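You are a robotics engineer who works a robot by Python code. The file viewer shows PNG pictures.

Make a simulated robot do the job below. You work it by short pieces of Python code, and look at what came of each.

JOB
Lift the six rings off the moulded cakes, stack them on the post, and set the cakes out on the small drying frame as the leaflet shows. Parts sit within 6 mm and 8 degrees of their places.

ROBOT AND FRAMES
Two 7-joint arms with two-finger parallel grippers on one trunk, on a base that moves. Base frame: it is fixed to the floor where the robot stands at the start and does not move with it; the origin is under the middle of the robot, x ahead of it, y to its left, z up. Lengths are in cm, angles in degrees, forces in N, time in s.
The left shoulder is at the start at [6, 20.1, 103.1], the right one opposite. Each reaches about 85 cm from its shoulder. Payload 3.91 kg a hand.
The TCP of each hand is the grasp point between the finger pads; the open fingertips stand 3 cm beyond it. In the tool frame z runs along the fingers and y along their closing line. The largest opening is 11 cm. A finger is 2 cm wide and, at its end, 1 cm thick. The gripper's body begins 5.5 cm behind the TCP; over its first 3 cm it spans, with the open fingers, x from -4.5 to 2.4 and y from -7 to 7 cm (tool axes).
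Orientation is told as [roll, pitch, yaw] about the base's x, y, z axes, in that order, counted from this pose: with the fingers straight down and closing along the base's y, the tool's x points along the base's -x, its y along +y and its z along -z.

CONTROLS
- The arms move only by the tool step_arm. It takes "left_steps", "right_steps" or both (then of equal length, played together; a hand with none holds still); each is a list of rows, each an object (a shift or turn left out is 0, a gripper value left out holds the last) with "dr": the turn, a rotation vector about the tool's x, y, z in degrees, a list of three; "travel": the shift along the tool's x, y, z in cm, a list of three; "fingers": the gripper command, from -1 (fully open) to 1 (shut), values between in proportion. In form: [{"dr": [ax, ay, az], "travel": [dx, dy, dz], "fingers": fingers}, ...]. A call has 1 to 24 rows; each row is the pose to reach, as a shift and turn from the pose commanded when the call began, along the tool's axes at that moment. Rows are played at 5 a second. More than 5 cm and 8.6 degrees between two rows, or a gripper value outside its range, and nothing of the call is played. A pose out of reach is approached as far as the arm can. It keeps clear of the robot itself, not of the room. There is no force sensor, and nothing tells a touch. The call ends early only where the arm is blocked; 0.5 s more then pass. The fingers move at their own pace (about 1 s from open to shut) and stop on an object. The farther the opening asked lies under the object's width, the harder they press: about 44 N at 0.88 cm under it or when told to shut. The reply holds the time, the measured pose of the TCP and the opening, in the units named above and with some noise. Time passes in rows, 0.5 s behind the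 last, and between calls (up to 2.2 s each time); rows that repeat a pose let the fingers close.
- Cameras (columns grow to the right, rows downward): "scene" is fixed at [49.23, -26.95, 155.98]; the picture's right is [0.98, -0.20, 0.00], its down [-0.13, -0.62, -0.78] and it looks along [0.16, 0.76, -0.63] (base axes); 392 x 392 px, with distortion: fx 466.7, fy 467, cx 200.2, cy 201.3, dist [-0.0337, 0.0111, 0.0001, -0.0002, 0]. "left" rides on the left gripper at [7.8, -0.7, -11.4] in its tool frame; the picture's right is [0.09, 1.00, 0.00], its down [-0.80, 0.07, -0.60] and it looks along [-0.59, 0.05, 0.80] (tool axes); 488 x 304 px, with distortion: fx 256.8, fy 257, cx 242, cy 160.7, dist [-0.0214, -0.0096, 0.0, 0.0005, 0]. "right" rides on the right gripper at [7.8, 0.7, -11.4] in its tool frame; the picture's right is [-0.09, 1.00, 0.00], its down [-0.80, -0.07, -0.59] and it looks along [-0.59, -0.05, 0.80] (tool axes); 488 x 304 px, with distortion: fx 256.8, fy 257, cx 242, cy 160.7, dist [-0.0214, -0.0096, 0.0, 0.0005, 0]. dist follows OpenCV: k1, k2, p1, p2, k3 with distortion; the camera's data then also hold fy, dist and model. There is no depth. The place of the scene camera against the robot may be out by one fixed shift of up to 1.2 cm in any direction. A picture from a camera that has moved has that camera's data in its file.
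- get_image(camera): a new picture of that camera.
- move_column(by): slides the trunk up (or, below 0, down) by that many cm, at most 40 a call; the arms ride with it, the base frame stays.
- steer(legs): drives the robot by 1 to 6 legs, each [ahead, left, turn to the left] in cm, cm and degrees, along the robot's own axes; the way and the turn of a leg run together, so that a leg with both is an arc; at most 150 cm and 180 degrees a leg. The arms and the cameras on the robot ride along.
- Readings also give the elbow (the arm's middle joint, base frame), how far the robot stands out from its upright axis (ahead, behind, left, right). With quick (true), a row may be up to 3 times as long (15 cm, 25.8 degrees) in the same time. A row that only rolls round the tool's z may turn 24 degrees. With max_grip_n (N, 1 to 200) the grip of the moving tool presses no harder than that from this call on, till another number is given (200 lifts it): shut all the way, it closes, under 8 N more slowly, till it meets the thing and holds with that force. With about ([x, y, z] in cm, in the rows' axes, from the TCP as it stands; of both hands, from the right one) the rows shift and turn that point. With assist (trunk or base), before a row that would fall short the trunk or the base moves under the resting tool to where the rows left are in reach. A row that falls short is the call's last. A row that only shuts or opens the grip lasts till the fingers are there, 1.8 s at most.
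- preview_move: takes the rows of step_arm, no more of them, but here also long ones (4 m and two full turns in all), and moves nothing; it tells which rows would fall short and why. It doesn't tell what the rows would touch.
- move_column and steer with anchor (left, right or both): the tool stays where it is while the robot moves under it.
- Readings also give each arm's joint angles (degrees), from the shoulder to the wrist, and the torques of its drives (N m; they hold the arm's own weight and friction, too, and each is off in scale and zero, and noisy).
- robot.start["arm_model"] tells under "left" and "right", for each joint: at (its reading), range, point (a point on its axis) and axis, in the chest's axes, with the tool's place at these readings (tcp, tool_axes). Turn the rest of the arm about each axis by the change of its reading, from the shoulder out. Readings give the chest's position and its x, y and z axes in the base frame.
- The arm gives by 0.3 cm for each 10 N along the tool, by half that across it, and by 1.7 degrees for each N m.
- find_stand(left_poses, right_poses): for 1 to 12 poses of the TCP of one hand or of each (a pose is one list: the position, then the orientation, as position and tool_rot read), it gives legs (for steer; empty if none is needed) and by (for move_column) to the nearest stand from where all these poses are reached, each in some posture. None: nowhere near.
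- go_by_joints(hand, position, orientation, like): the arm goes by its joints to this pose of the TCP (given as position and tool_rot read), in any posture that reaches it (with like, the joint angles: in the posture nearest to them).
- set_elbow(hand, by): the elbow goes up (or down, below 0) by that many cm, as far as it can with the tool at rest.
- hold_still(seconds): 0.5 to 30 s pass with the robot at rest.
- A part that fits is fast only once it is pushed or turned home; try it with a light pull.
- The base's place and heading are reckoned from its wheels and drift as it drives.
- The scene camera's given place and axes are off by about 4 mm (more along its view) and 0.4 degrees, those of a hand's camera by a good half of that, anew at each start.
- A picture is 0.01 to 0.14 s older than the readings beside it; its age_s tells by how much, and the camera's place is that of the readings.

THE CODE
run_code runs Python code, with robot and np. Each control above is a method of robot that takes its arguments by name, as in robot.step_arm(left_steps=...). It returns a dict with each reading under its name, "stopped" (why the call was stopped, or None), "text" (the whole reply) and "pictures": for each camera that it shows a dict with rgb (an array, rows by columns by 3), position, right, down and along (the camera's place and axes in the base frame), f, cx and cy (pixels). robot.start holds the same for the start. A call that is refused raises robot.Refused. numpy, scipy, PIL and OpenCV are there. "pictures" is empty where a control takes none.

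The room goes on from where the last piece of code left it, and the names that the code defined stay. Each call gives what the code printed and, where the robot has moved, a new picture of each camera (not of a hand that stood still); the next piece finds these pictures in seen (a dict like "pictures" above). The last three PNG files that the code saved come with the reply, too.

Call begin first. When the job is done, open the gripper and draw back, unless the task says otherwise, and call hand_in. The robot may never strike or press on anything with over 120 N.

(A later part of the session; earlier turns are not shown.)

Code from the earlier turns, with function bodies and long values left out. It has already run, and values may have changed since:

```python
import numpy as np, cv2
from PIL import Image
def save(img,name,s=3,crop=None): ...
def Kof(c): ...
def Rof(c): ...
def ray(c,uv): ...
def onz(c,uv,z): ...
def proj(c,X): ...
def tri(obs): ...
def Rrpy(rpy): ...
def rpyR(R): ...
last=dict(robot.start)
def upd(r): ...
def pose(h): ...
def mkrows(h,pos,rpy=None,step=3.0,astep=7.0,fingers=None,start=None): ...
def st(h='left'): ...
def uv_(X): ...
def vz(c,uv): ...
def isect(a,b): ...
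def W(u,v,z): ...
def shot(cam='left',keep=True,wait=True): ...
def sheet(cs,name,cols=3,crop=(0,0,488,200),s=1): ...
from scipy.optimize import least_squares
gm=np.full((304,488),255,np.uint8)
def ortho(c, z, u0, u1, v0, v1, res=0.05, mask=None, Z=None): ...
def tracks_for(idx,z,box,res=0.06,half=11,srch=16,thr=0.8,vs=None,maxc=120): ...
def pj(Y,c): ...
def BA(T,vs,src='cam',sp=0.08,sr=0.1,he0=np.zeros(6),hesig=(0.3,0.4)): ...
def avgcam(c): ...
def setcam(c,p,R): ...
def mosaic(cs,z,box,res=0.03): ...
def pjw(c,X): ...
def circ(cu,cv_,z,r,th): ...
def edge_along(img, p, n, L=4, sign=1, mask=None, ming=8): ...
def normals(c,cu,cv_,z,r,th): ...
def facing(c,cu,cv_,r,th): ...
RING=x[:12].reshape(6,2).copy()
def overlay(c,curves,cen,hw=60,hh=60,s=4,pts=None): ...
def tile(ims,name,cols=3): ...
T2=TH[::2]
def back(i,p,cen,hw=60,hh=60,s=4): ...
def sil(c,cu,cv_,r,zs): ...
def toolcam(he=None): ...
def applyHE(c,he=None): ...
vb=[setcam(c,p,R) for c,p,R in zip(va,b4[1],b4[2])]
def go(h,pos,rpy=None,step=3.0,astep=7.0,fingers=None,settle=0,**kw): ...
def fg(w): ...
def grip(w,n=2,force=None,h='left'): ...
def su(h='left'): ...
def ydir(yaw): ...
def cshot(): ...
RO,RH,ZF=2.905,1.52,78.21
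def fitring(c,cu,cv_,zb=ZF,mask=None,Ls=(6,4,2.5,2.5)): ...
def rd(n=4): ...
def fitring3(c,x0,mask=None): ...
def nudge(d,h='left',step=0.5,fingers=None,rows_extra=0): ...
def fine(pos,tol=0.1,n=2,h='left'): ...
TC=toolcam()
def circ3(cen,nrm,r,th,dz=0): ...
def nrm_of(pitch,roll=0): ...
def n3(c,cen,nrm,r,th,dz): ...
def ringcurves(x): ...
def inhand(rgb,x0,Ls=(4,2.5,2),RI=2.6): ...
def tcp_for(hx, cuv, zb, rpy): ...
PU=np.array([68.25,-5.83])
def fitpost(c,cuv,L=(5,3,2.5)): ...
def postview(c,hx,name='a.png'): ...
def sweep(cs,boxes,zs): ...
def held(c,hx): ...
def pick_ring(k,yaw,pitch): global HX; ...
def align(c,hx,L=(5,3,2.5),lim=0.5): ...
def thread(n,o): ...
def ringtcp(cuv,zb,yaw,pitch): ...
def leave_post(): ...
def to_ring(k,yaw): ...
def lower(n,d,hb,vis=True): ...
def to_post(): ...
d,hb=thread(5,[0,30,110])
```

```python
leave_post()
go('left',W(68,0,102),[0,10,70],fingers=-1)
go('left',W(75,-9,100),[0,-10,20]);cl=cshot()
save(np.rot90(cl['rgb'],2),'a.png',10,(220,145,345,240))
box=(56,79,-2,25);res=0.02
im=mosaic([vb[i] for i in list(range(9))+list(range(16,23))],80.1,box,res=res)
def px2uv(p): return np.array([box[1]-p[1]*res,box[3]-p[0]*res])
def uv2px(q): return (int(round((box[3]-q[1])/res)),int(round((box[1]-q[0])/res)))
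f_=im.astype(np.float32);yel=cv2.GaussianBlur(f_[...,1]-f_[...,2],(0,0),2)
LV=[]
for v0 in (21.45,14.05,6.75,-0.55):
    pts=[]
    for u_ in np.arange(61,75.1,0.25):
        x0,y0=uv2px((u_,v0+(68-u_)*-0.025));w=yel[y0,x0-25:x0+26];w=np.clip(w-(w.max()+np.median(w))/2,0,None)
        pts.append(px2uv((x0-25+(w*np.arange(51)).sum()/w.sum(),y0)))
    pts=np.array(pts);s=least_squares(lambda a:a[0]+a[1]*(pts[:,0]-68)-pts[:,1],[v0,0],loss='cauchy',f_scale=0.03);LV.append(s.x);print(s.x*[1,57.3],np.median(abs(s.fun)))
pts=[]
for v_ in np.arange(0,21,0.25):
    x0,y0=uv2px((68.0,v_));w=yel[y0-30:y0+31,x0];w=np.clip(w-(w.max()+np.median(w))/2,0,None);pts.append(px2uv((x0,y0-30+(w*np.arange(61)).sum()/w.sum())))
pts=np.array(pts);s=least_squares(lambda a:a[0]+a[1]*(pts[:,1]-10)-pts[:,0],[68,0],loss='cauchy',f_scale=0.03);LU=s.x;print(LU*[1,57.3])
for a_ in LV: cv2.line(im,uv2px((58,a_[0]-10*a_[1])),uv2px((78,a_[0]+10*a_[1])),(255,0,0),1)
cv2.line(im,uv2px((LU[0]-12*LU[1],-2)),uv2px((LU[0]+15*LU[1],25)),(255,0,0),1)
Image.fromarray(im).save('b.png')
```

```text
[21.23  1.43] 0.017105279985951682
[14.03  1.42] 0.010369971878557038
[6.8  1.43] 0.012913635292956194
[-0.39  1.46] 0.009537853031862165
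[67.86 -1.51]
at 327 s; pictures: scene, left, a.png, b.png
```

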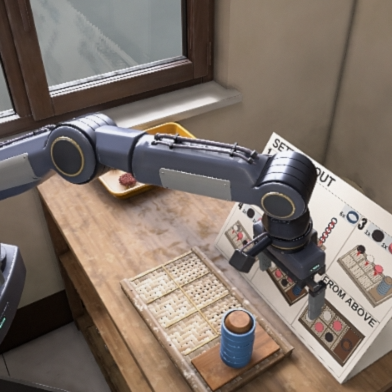

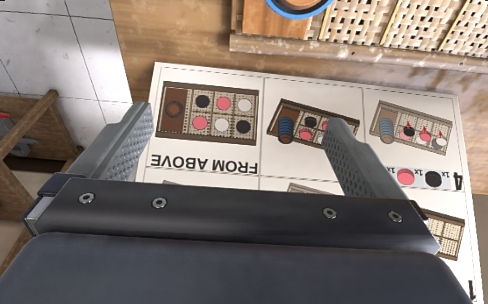

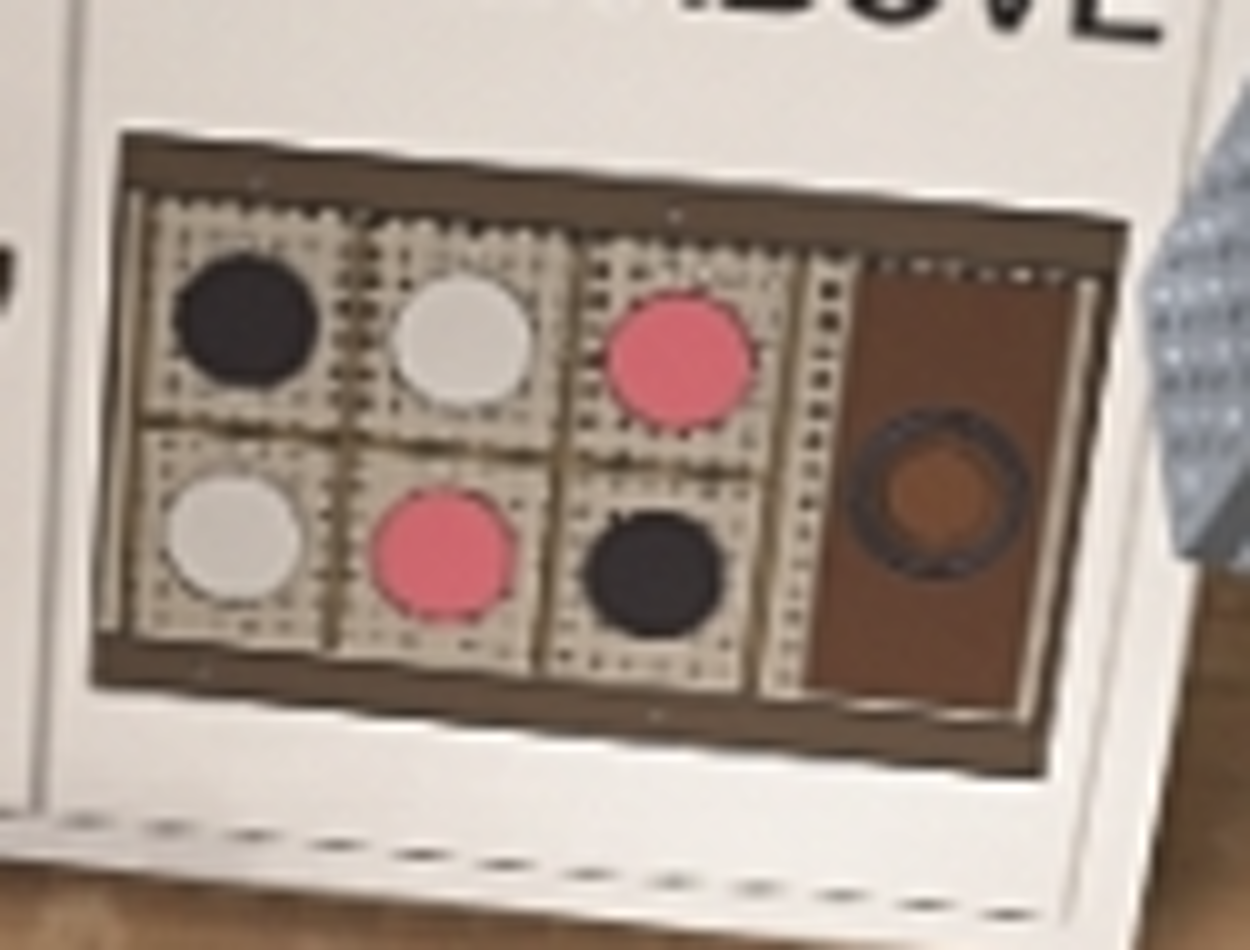

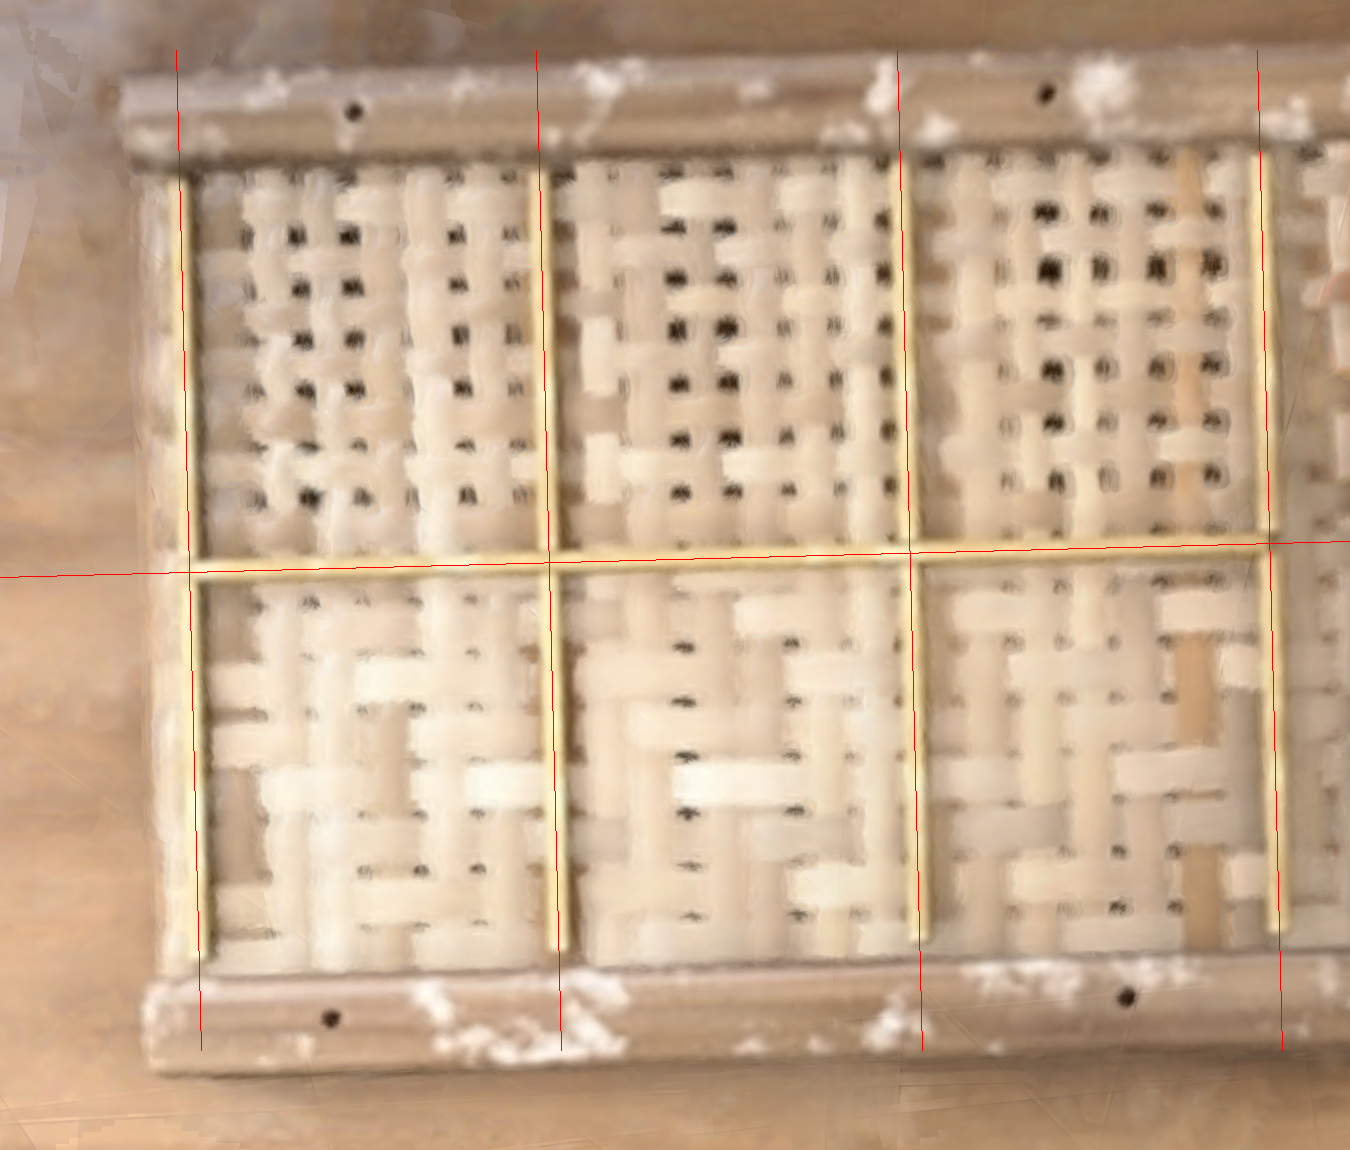

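```python
Hm=cv2.getPerspectiveTransform(np.float32([(123,131),(1129,222),(1044,778),(92,686)]),np.float32([(0,10),(33.4,10),(33.4,-10),(0,-10)]))
q=cv2.perspectiveTransform(np.float32([[(245,320),(461,341),(679,361),(232,537),(443,555),(653,573),(135,421),(346,441),(563,459),(777,477),(937,494)]]),Hm)[0];print(q)
go('left',W(70,15,102),[0,10,70])
go('left',W(76,48,98),[0,20,130])
cv_=[]
for p,o in [(W(80,58,97),[0,25,170]),(W(78,61,95),[0,30,200]),(W(86,61,95),[0,25,200])]:
    go('left',p,o);cv_.append(cshot())
sheet(cv_,'a.png',cols=2,s=1.5)
```

```text
[[ 4.5   3.86]
 [11.84  3.83]
 [19.21  3.83]
 [ 4.56 -3.96]
 [11.88 -3.88]
 [19.12 -3.81]
 [ 0.97 -0.08]
 [ 8.23 -0.09]
 [15.66 -0.01]
 [22.94  0.06]
 [28.38 -0.01]]
at 339 s; pictures: scene, left, a.png
```

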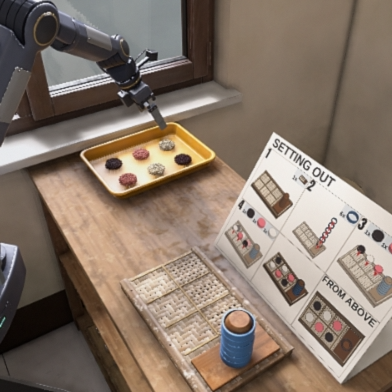

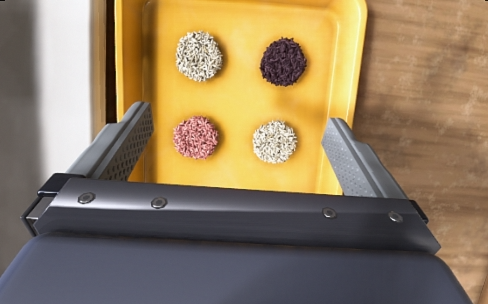

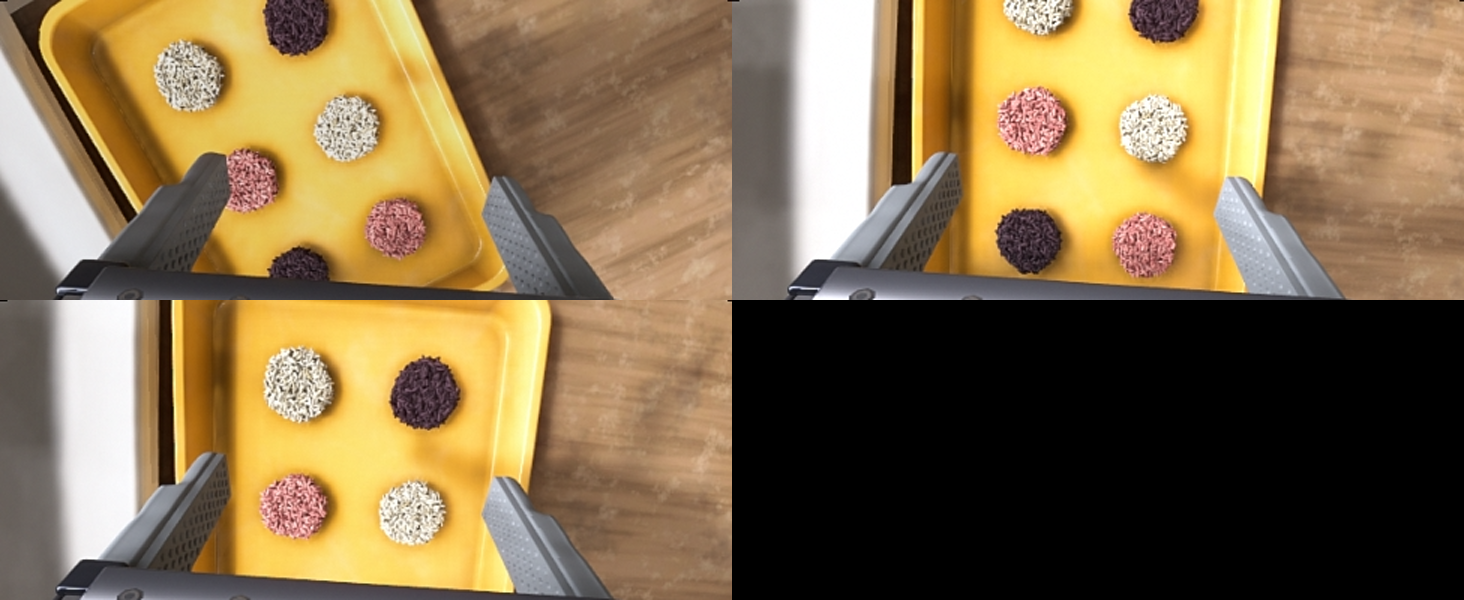

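```python
ang=np.radians(1.45);EU=np.array([np.cos(ang),np.sin(ang)]);EV=np.array([-np.sin(ang),np.cos(ang)])
vm=np.mean([a_[0] for a_ in LV]);FC=np.array([LU[0]+LU[1]*(vm-10),vm]);FC[1]+=(FC[0]-68)*0.025
CELL={r_+str(j+1):FC+s_*3.85*EU+(1-j)*7.207*EV for r_,s_ in (('F',1),('N',-1)) for j in range(3)};print(FC,CELL,'post from centre',(PU-FC)@EU,(PU-FC)@EV)
def findcake(c,cuv,z=78.95,mask=None,show=None):
    res=0.04;hw=3.6;im,m,_,_=ortho(c,z,cuv[0]-hw,cuv[0]+hw,cuv[1]-hw,cuv[1]+hw,res=res,mask=mask)
    f=im.astype(np.float32);yel=((f[...,1]-f[...,2])/(f[...,0]+20)>0.33)
    b=(~yel).astype(np.uint8);n=b.shape[0];yy,xx=np.mgrid[:n,:b.shape[1]];b[np.hypot(yy-n/2,xx-n/2)*res>3.2]=0
    b=cv2.morphologyEx(b,cv2.MORPH_CLOSE,np.ones((5,5),np.uint8));b=cv2.morphologyEx(b,cv2.MORPH_OPEN,cv2.getStructuringElement(cv2.MORPH_ELLIPSE,(9,9)))
    cs,_=cv2.findContours(b,cv2.RETR_EXTERNAL,cv2.CHAIN_APPROX_NONE)
    if not cs: return None
    ct=max(cs,key=cv2.contourArea);M=cv2.moments(ct);cx,cy=M['m10']/M['m00'],M['m01']/M['m00']
    if show is not None: im=im.copy();cv2.drawContours(im,[ct],-1,(0,255,0),1);show.append(cv2.resize(im,(240,240)))
    full=m[np.hypot(yy-n/2,xx-n/2)*res<2.8].min()>0
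    return np.array([cuv[0]+hw-cy*res,cuv[1]+hw-cx*res]),2*np.sqrt(M['m00']/np.pi)*res,full
sh=[];CAKE=[]
for k in range(6):
    rs=[findcake(c,RING[k],mask=gm,show=sh) for c in cv_];rs=[r_ for r_ in rs if r_ and r_[2]]
    CAKE.append(np.mean([r_[0] for r_ in rs],0));print(k,RING[k],[(r_[0],round(r_[1],2)) for r_ in rs])
tile(sh,'a.png',6)
for k,o in [(4,[0,0,70]),(5,[0,0,70]),(5,[0,-10,70])]:
    print(k,o,robot.preview_move(left_steps=mkrows('left',W(82,58,95),[0,10,130],step=1000,astep=1000)+mkrows('left',W(*CAKE[k],90),o,step=1000,astep=1000)+mkrows('left',W(*CAKE[k],81.5),o,step=1000,astep=1000))['text'])
```

```text
[67.85 10.41] {'F1': array([71.52, 17.72]), 'F2': array([71.7 , 10.51]), 'F3': array([71.88,  3.31]), 'N1': array([63.82, 17.52]), 'N2': array([64.  , 10.32]), 'N3': array([64.19,  3.11])} post from centre -0.01283502409640774 -16.24782210297492
0 [75.58 55.87] [(array([75.56, 55.94]), np.float64(5.29))]
1 [75.4  65.12] []
2 [84.64 56.03] [(array([84.63, 56.22]), np.float64(5.19)), (array([84.81, 56.28]), np.float64(5.22)), (array([84.69, 56.24]), np.float64(5.26))]
3 [84.46 65.28] [(array([84.54, 65.51]), np.float64(5.23)), (array([84.4 , 65.48]), np.float64(5.24))]
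4 [93.69 56.2 ] [(array([93.65, 56.29]), np.float64(5.16))]
5 [93.52 65.46] [(array([93.34, 65.64]), np.float64(5.24)), (array([93.41, 65.67]), np.float64(5.19))]
4 [0, 0, 70] every row is in reach
5 [0, 0, 70] every row is in reach
5 [0, -10, 70] every row is in reach
at 339 s; pictures: scene, a.png
```

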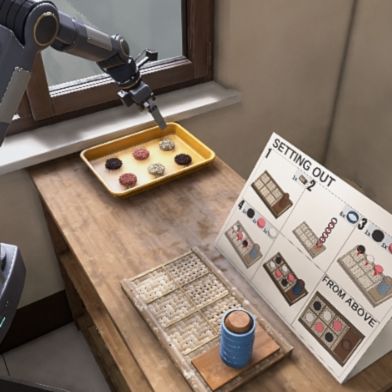

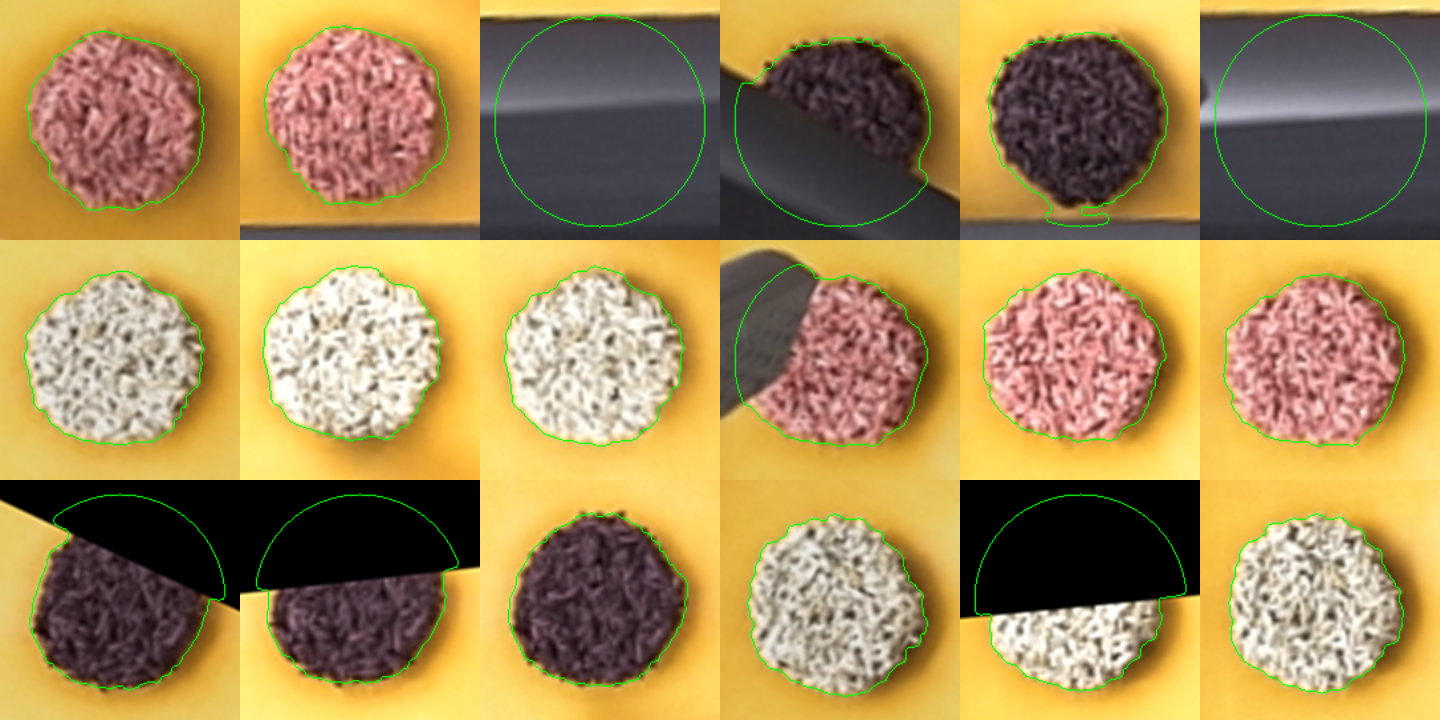

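```python
CAKE[1]=RING[1]+[0.0,0.12]
ZW=79.79
def caketcp(cuv,zb,yaw,pitch):
    t=np.radians(pitch);dep=3*np.cos(t)+abs(np.sin(t))
    h=-3*np.sin(t)+(0.35*np.sign(pitch) if pitch else 0)-0.1
    return W(cuv[0],cuv[1],zb+dep+(0.35 if pitch==0 else 0.25))-h*ydir(yaw)
def tcp_by_cam(c): return c['position']-Rof(c)@Rof(TC).T@TC['position']
def over_cake(k,yaw,pitch):
    global CK
    o=[0,pitch,yaw];tg=caketcp(CAKE[k],ZF,yaw,pitch);sh=[]
    go('left',tg+[0,0,9],o,step=2.5,fingers=fg(6.8))
    go('left',tg+[0,0,3.0],o,step=1.5)
    c=cshot();f=findcake(c,CAKE[k],show=sh);print('seen',CAKE[k],f)
    assert np.linalg.norm(f[0]-CAKE[k])<0.45
    CK=(CAKE[k]+f[0])/2;tg=caketcp(CK,ZF,yaw,pitch)
    nudge(tg+[0,0,0.8]-tcp_by_cam(c),step=0.6)
    c=cshot();d=tg-tcp_by_cam(c);print('last step',uv_(d));assert np.linalg.norm(d[:2])<0.45
    nudge(d*[0.6,0.6,1],step=0.3);su();print('want',uv_(tg))
    c=cshot();tile([overlay(c,[circ(*CK,ZF,2.45,T2),circ(*CK,ZF+1.35,2.45,T2)],(240,110),110,90,3),cv2.resize(sh[0],(660,540))],'a.png',2)
go('left',W(82,58,95),[0,10,130])
over_cake(4,70,0)
```

```text
seen [93.65 56.29] (array([93.86, 56.57]), np.float64(5.495658340249496), np.True_)
last step [-0.04  0.03 -0.68]
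left [93.93 56.55 81.65] [0.2, -0.3, 69.9] open 6.78 q [50.5, 55.6, -25.5, 40.3, 12.2, 68.6, 30.6] t 349.3
want [93.82 56.51 81.56]
at 350 s; pictures: scene, left, a.png
```

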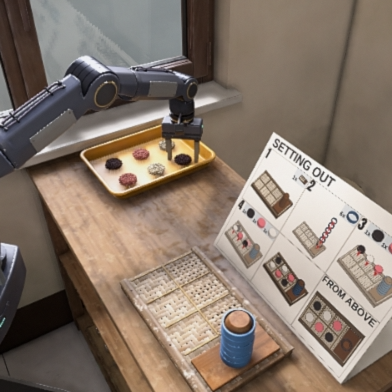

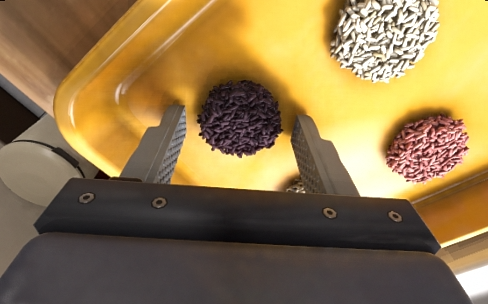

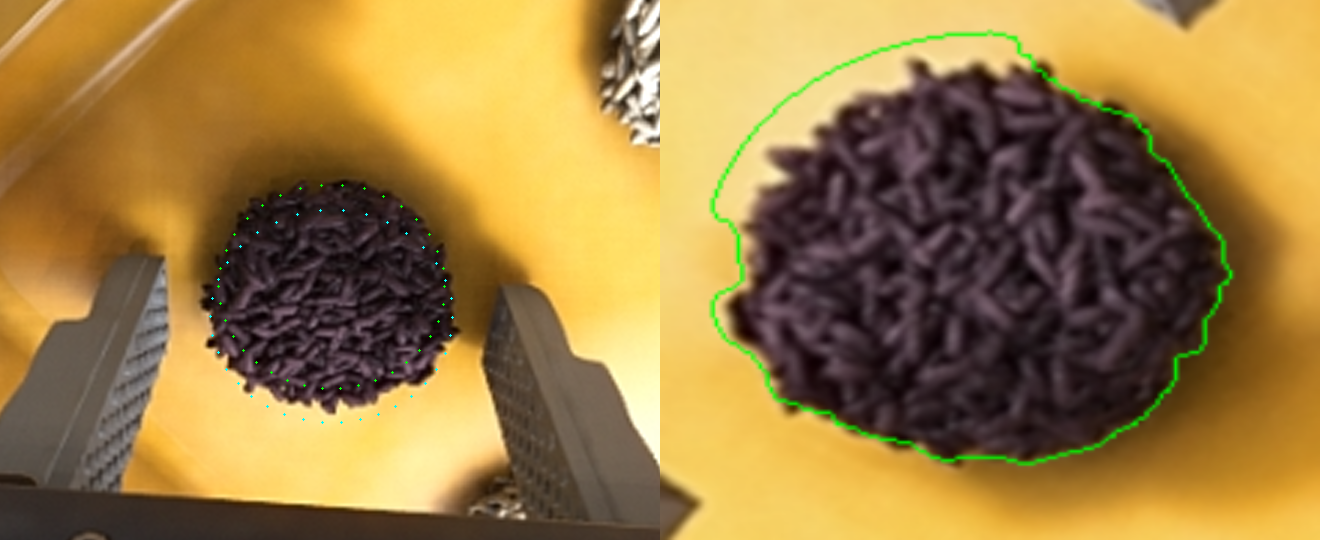

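```python
import inspect
def findcake(c,cuv,z=78.9,mask=None,show=None):
    res=0.04;hw=3.6;im,m,_,_=ortho(c,z,cuv[0]-hw,cuv[0]+hw,cuv[1]-hw,cuv[1]+hw,res=res,mask=mask)
    f=im.astype(np.float32);yel=((f[...,1]-f[...,2])/(f[...,0]+20)>0.2)
    b=(~yel).astype(np.uint8);n=b.shape[0];yy,xx=np.mgrid[:n,:b.shape[1]];b[np.hypot(yy-n/2,xx-n/2)*res>3.2]=0
    b=cv2.morphologyEx(b,cv2.MORPH_CLOSE,np.ones((5,5),np.uint8));b=cv2.morphologyEx(b,cv2.MORPH_OPEN,cv2.getStructuringElement(cv2.MORPH_ELLIPSE,(9,9)))
    cs,_=cv2.findContours(b,cv2.RETR_EXTERNAL,cv2.CHAIN_APPROX_NONE)
    if not cs: return None
    ct=max(cs,key=cv2.contourArea);M=cv2.moments(ct);cx,cy=M['m10']/M['m00'],M['m01']/M['m00']
    if show is not None: im=im.copy();cv2.drawContours(im,[ct],-1,(0,255,0),1);show.append(cv2.resize(im,(240,240)))
    full=m[np.hypot(yy-n/2,xx-n/2)*res<2.8].min()>0
    return np.array([cuv[0]+hw-cy*res,cuv[1]+hw-cx*res]),round(float(2*np.sqrt(M['m00']/np.pi)*res),2),bool(full)
for k in (0,2,3,4,5):
    rs=[findcake(c,RING[k],mask=gm) for c in cv_];rs=[r_ for r_ in rs if r_ and r_[2]]
    CAKE[k]=np.mean([r_[0] for r_ in rs],0);print(k,RING[k],rs)
print(findcake(seen['left'] if False else cshot(),CAKE[4]))
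CK=CAKE[4];nudge(-0.2*ydir(70)+[0,0,-0.05]);su()
def grab_cake(force=4):
    global HC,WC
    c0=cshot()
    WC=grip(0,n=10,force=force);print('opening',WC);assert 4.3<WC<5.4
    c=cshot();Rt=Rof(c)@Rof(TC).T
    a0=Rt.T@(W(*CK,ZF)-tcp_by_cam(c0));a1=Rt.T@(W(*CK,ZF)-tcp_by_cam(c));HC=(a0+a1)/2;print('cake base in tool',a0,a1);HC[1]=0
    nudge([0,0,1.5],step=0.3);c1=cshot();nudge([0,0,7],step=1.5);c2=cshot();print('opening',last['left_opening'])
    tile([overlay(cc,[],(240,110),90,90,3) for cc in (c,c1,c2)],'a.png')
grab_cake()
```

```text
0 [75.58 55.87] [(array([75.57, 55.98]), 5.01, True)]
2 [84.64 56.03] [(array([84.62, 56.24]), 4.93, True), (array([84.82, 56.28]), 4.99, True), (array([84.66, 56.24]), 4.99, True)]
3 [84.46 65.28] [(array([84.55, 65.52]), 5.01, True), (array([84.4 , 65.48]), 5.0, True)]
4 [93.69 56.2 ] [(array([93.66, 56.28]), 4.86, True)]
5 [93.52 65.46] [(array([93.36, 65.68]), 5.0, True), (array([93.42, 65.68]), 4.98, True)]
(array([93.74, 56.35]), 5.14, True)
left [93.84 56.31 81.63] [0.2, -0.3, 69.9] open 6.78 q [50.1, 55.2, -25.6, 41.3, 12.2, 68.1, 30.7] t 350.8
opening 4.78
cake base in tool [0.12 0.06 3.41] [0.14 0.1  3.46]
opening 4.78
at 360 s; pictures: scene, left, a.png
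```

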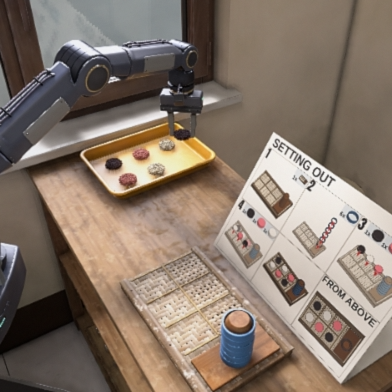

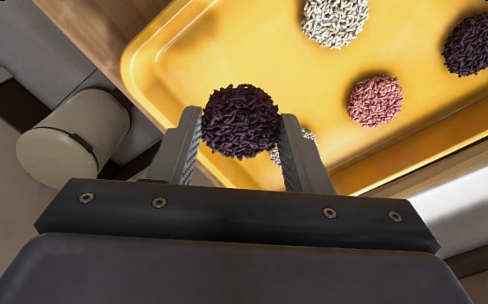

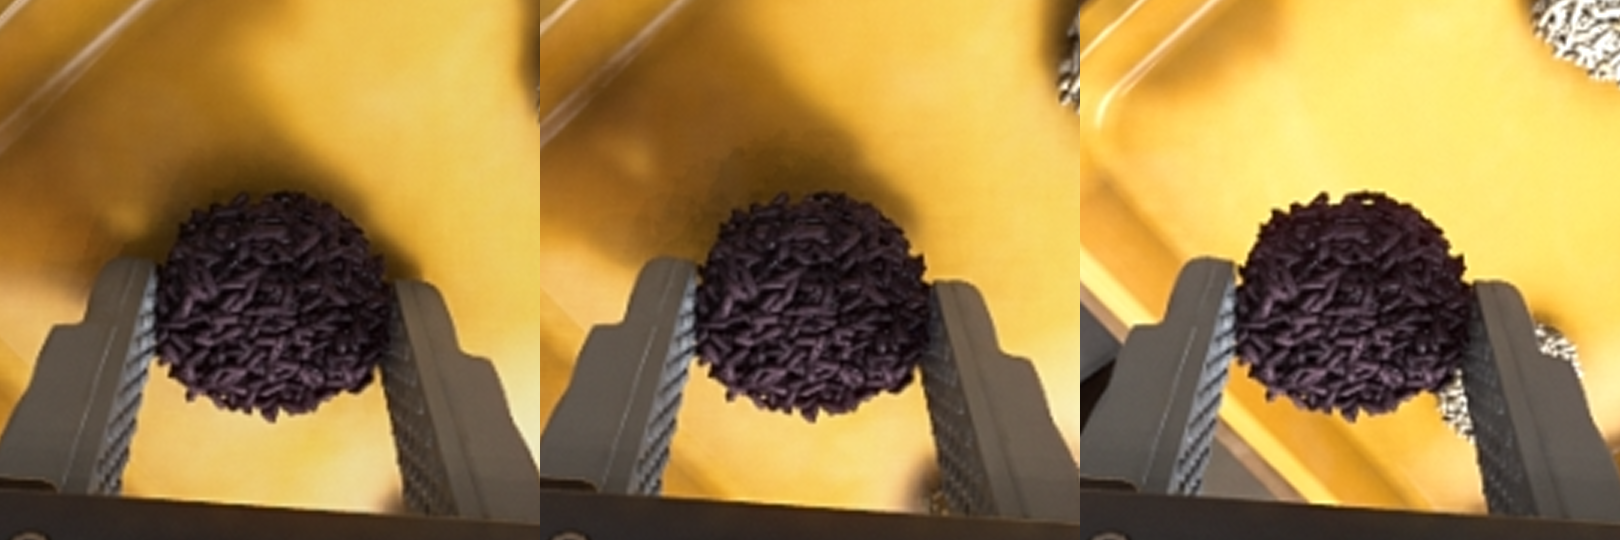

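```python
RB=(56,79,-2.5,24);RRES=0.05
def hp(im):
    g=im.astype(np.float32).mean(2);return (cv2.GaussianBlur(g,(0,0),1.2)-cv2.GaussianBlur(g,(0,0),8))/(cv2.GaussianBlur(g,(0,0),8)+10)
REFim=mosaic([vb[i] for i in list(range(9))+list(range(16,23))],79.8,RB,res=RRES);REF=hp(REFim)
gm2=gm.copy();cv2.fillPoly(gm2,[np.array([(110,200),(150,110),(175,92),(195,68),(290,68),(310,100),(340,125),(375,210)])],0)
PLACED=[]
def register(c,mask=None):
    im,m,_,_=ortho(c,79.8,*RB,res=RRES,mask=gm2 if mask is None else mask)
    uu,vv=np.meshgrid(np.arange(RB[1],RB[0],-RRES),np.arange(RB[3],RB[2],-RRES),indexing='ij')
    a=(uu-FC[0])*EU[0]+(vv-FC[1])*EU[1];b=(uu-FC[0])*EV[0]+(vv-FC[1])*EV[1]
    m=(cv2.erode(m,np.ones((9,9),np.uint8))>0)&(abs(a)<7.6)&(abs(b)<10.4)
    for q in PLACED: m&=np.hypot(uu-q[0],vv-q[1])>3.6
    G=hp(im);n=10;ys,xs=np.nonzero(m);g=G[ys,xs];g=g-g.mean();S=np.zeros((2*n+1,2*n+1))
    for i in range(-n,n+1):
        for j in range(-n,n+1):
            r_=REF[ys+i,xs+j];r_=r_-r_.mean();S[i+n,j+n]=g@r_/np.sqrt((g@g)*(r_@r_))
    i,j=np.unravel_index(S.argmax(),S.shape)
    if 0<i<2*n and 0<j<2*n:
        di=0.5*(S[i-1,j]-S[i+1,j])/(S[i-1,j]-2*S[i,j]+S[i+1,j]);dj=0.5*(S[i,j-1]-S[i,j+1])/(S[i,j-1]-2*S[i,j]+S[i,j+1])
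    else: di=dj=0
    return -np.array([i-n+di,j-n+dj])*RRES,round(float(S.max()),2),round(len(ys)*RRES**2,1)
def cake_now(c):
    sft,q,area=register(c);P_=uv_(tcp_by_cam(c)+Rof(c)@Rof(TC).T@HC);print('cake base',P_,'frame shift',sft,q,area)
    if q>0.55 and area>12 and np.linalg.norm(sft)<0.4: P_[:2]+=0.7*sft
    return P_
def over_cell(name,yaw,pitch):
    o=[0,pitch,yaw];tg=W(*CELL[name],ZW)-Rrpy(o)@HC
    go('left',W(min(76,uv_(pose('left')[0])[0]),45,94),o,step=2)
    go('left',W(CELL[name][0],25,94),o,step=2)
    go('left',tg+[0,0,8],o,step=2)
    go('left',tg+[0,0,2.5],o,step=1)
    c=cshot();P_=cake_now(c);d=np.r_[CELL[name],ZW+0.9]-P_;assert np.linalg.norm(d[:2])<0.6
    nudge(W(*(d*[0.8,0.8,1])),step=0.5)
    c=cshot();P_=cake_now(c);su();print('error',P_[:2]-CELL[name])
    sc=robot.get_image(camera='scene')['pictures']['scene']
    Image.fromarray(overlay(c,[circ(*CELL[name],ZW,2.45,T2),circ(*P_,2.45,T2)],(240,110),160,110,3)).save('a.png')
    return P_
P_=over_cell('F1',70,0)
```

```text
cake base [71.57 17.75 82.34] frame shift [-0.06 -0.06] 0.91 73.7
cake base [71.62 17.84 80.58] frame shift [-0.04 -0.02] 0.89 71.2
left [71.7  17.9  84.01] [-0.2, 0.0, 69.9] open 4.78 q [-4.3, 39.4, -23.2, 97.2, -7.5, 40.8, 87.4] t 370.5
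error [0.07 0.12]
at 371 s; pictures: scene, left, a.png
```

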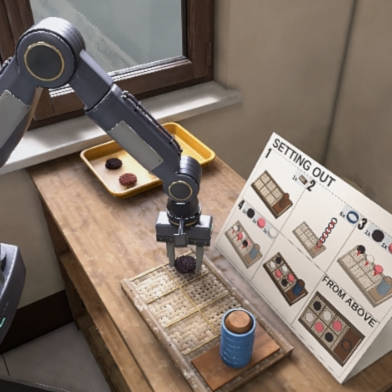

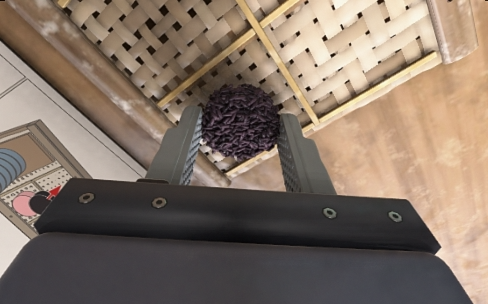

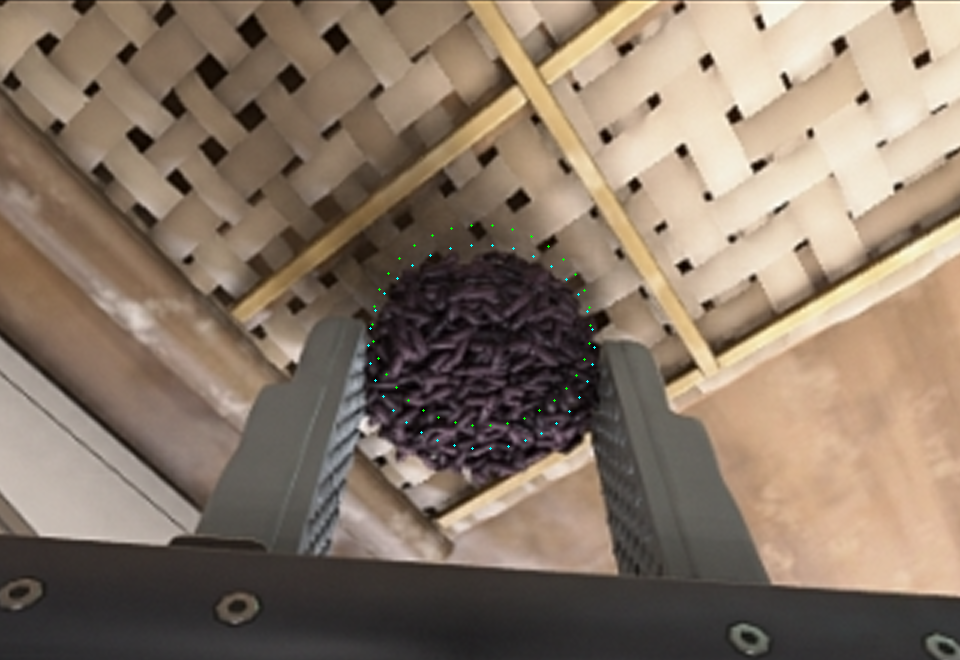

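```python
def set_cake(name,P_):
    d=np.r_[CELL[name],ZW+0.05]-P_;nudge(W(*(d*[0.7,0.7,1])),step=0.2)
    c=cshot();P_=cake_now(c);su()
    if P_[2]>ZW+0.2:
        nudge([0,0,ZW+0.08-P_[2]],step=0.1);c=cshot();P_=cake_now(c)
    print('opening',grip(WC+0.8,n=5));c1=cshot()
    nudge([0,0,2],step=0.4);c2=cshot();nudge([0,0,9],step=1.5,fingers=fg(6.8));PLACED.append(CELL[name])
    tile([overlay(cc,[],(240,110),90,90,3) for cc in (c,c1,c2)],'a.png')
def look_frame(cs=None,name='b.png'):
    if cs is None: cs=[cshot()]
    ims=[]
    for c in cs:
        B_=(56,79,-2.5,24);r_=0.035;im=ortho(c,ZW+0.8,*B_,res=r_)[0].copy()
        for q in CELL.values(): cv2.circle(im,(int(round((B_[3]-q[1])/r_)),int(round((B_[1]-q[0])/r_))),int(2.5/r_),(0,255,0),1)
        ims.append(im)
    tile(ims,name,min(2,len(ims)))
set_cake('F1',P_)
go('left',W(70,19,96),[0,28,100],fingers=-1);look_frame()
```

```text
cake base [71.45 17.72 79.94] frame shift [0.04 0.02] 0.89 71.5
left [71.51 17.84 83.35] [-0.2, 0.0, 69.9] open 4.78 q [-4.0, 40.3, -23.1, 97.4, -7.3, 39.8, 87.4] t 372.1
opening 5.59
at 380 s; pictures: scene, left, a.png, b.png
```

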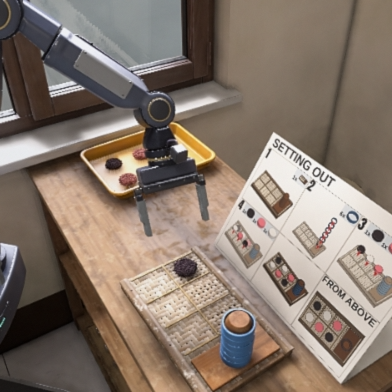

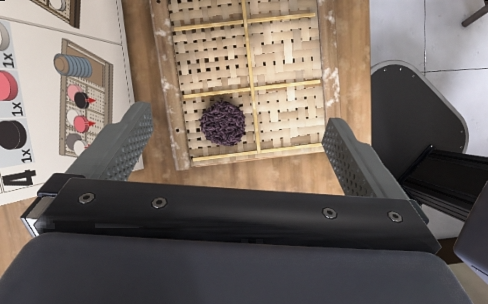

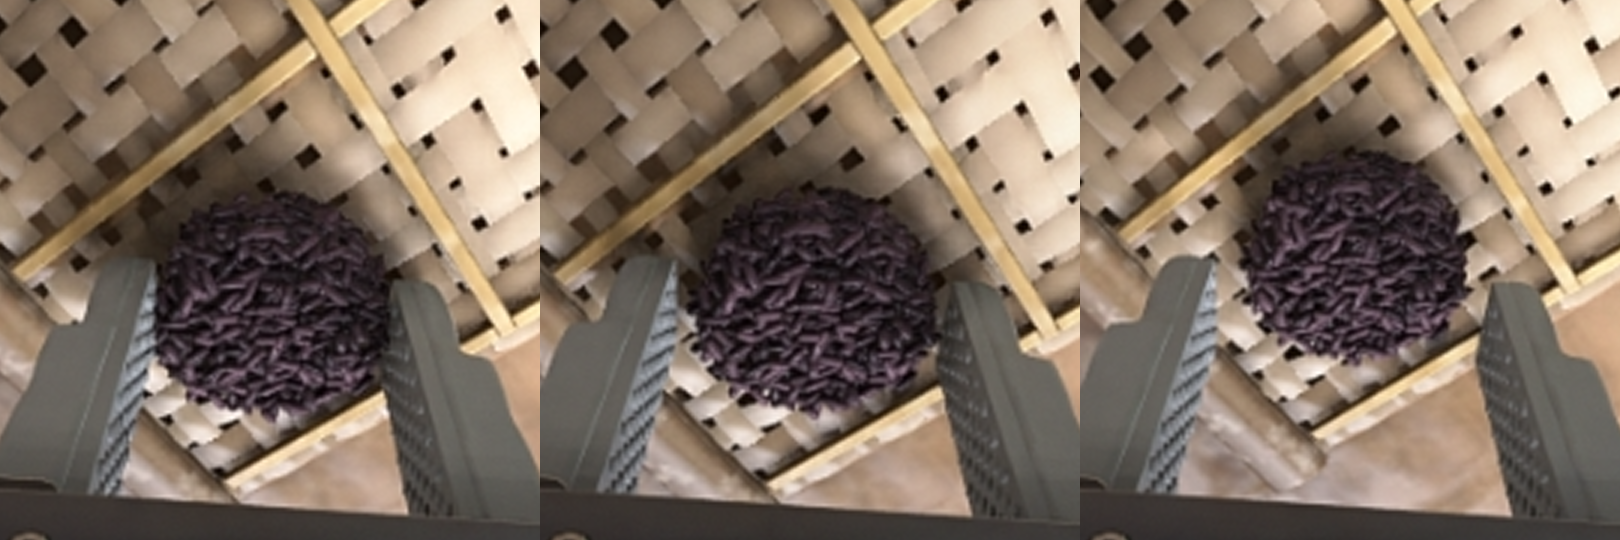

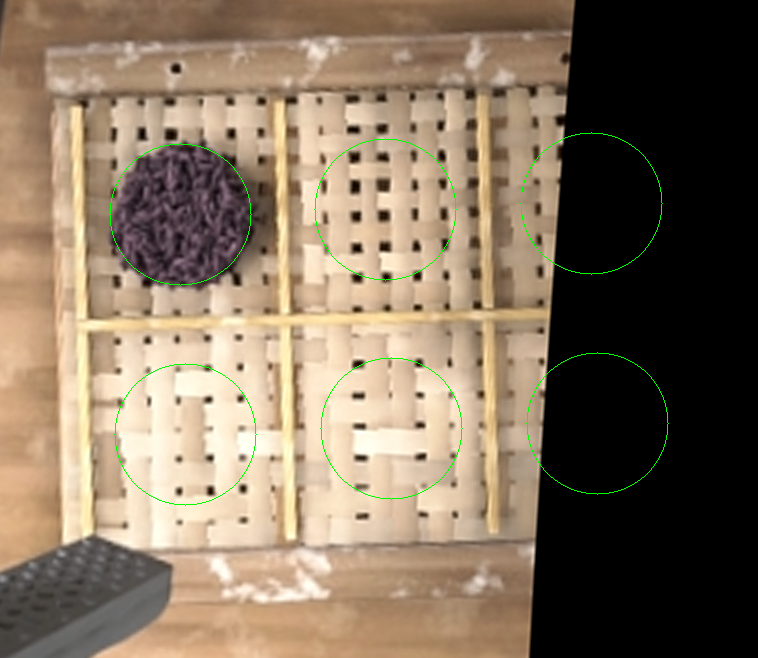

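```python
go('left',W(76,45,95),[0,0,70])
over_cake(2,70,0)
grab_cake()
```

```text
seen [84.7  56.25] (array([84.92, 56.36]), 5.3, True)
last step [ 0.13 -0.03 -0.89]
left [84.88 56.5  81.55] [-0.2, 0.2, 70.1] open 6.8 q [46.8, 40.5, -25.8, 72.9, 10.5, 51.4, 26.0] t 391.8
want [84.88 56.39 81.56]
opening 4.78
cake base in tool [0.   0.05 3.33] [0.09 0.05 3.32]
opening 4.78
at 401 s; pictures: scene, left, a.png
```

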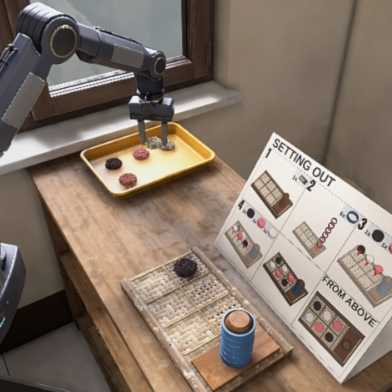

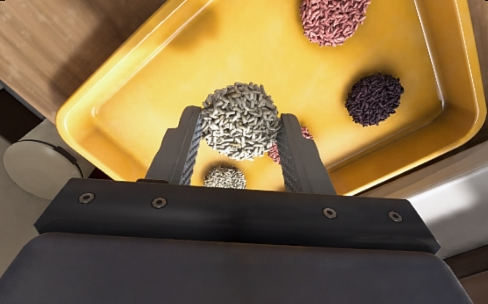

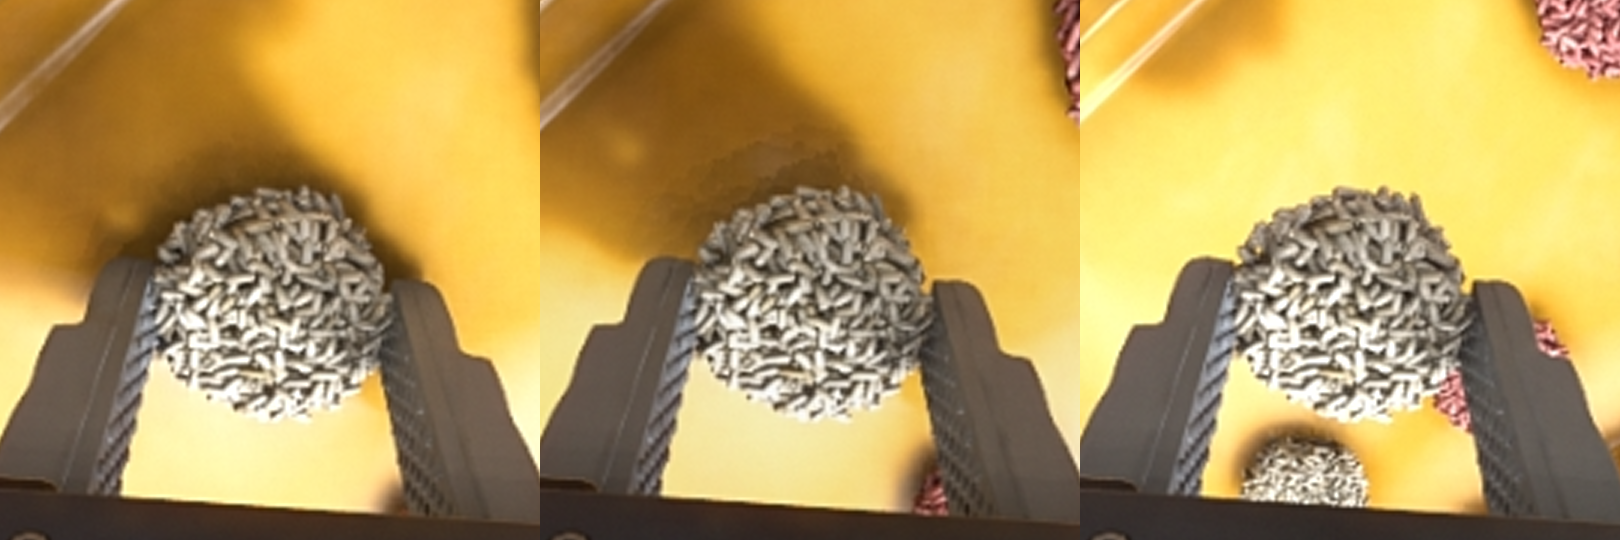

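```python
P_=over_cell('F2',70,0)
assert np.linalg.norm(P_[:2]-CELL['F2'])<0.35
set_cake('F2',P_)
go('left',W(70,15,96),[0,28,100],fingers=-1);look_frame()
```

```text
cake base [71.76 10.6  82.2 ] frame shift [-0.04 -0.08] 0.85 109.4
cake base [71.76 10.57 80.74] frame shift [ 0.03 -0.1 ] 0.84 106.4
left [71.83 10.58 84.04] [0.0, 0.0, 70.1] open 4.78 q [-8.2, 46.7, -20.7, 86.3, -6.8, 46.7, 94.1] t 411.6
error [ 0.08 -0.  ]
cake base [71.65 10.64 79.82] frame shift [ 0.   -0.11] 0.84 103.5
left [71.68 10.68 83.17] [0.0, 0.0, 70.1] open 4.78 q [-7.9, 47.6, -20.7, 86.7, -6.7, 45.4, 94.1] t 413.4
opening 5.59
at 421 s; pictures: scene, left, a.png, b.png
```

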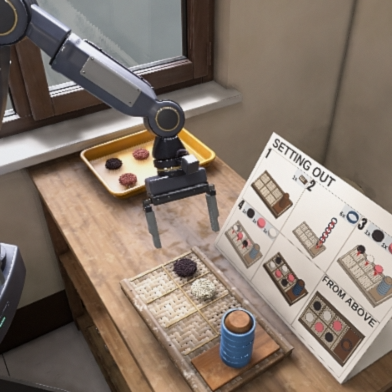

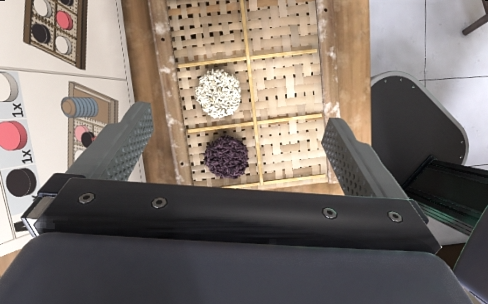

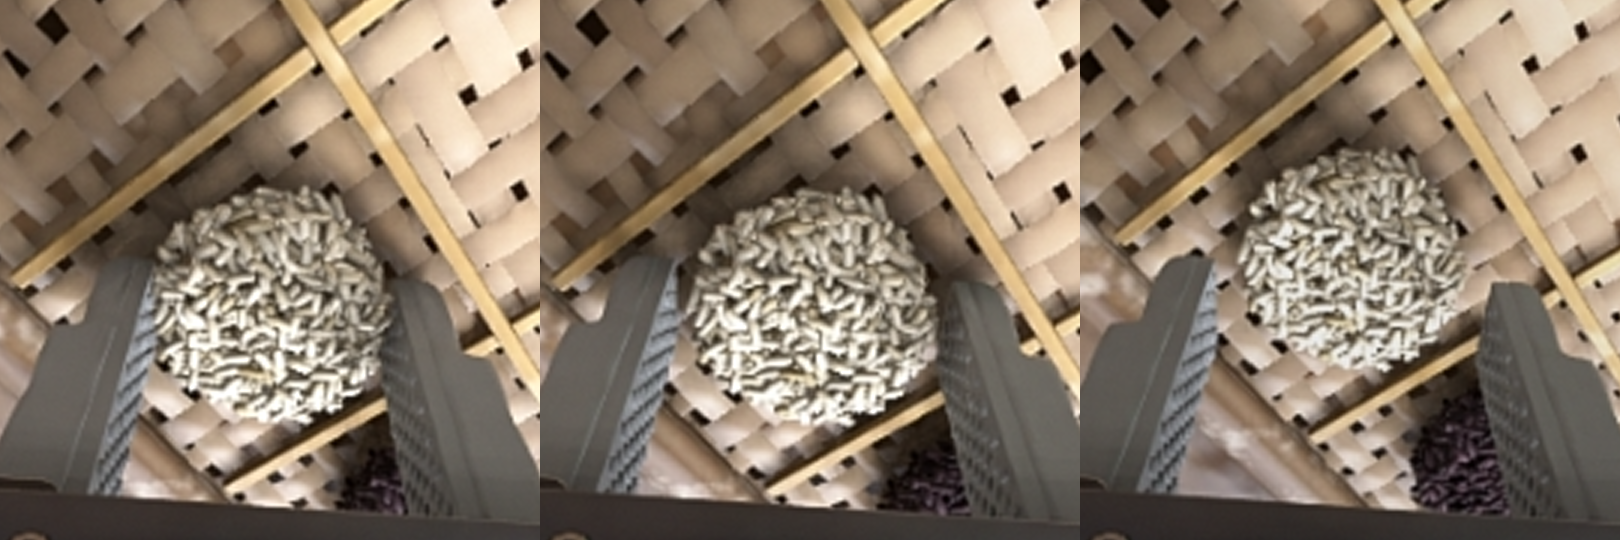

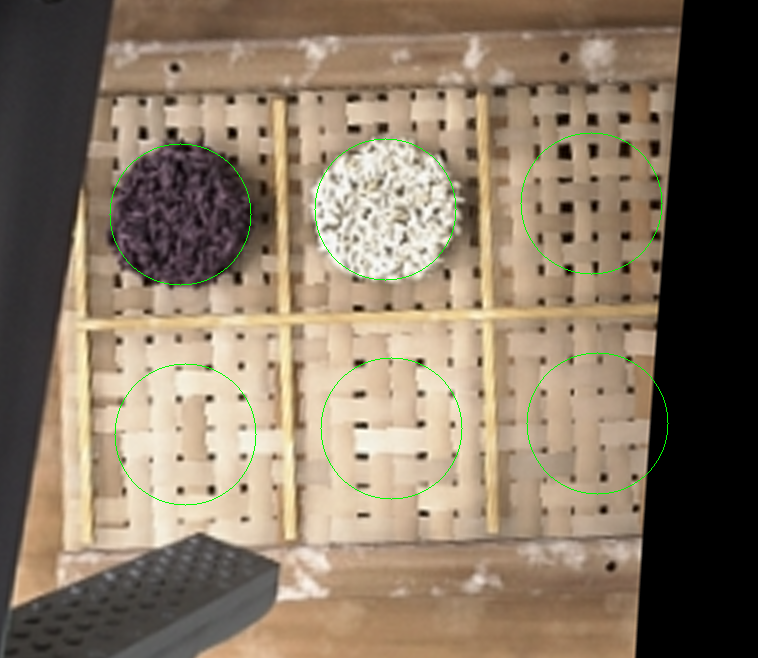

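```python
go('left',W(74,42,95),[0,15,72])
over_cake(0,72,15)
grab_cake()
```

```text
seen [75.57 55.98] (array([75.61, 55.98]), 5.07, True)
last step [-0.1  -0.11 -0.79]
left [75.94 56.35 81.5 ] [0.0, 14.9, 72.1] open 6.74 q [51.7, 35.7, -26.0, 83.6, 17.7, 58.9, 16.1] t 430.9
want [75.91 56.39 81.62]
opening 4.78
cake base in tool [-0.37  0.06  3.39] [-0.33  0.05  3.31]
opening 4.78
at 440 s; pictures: scene, left, a.png
```

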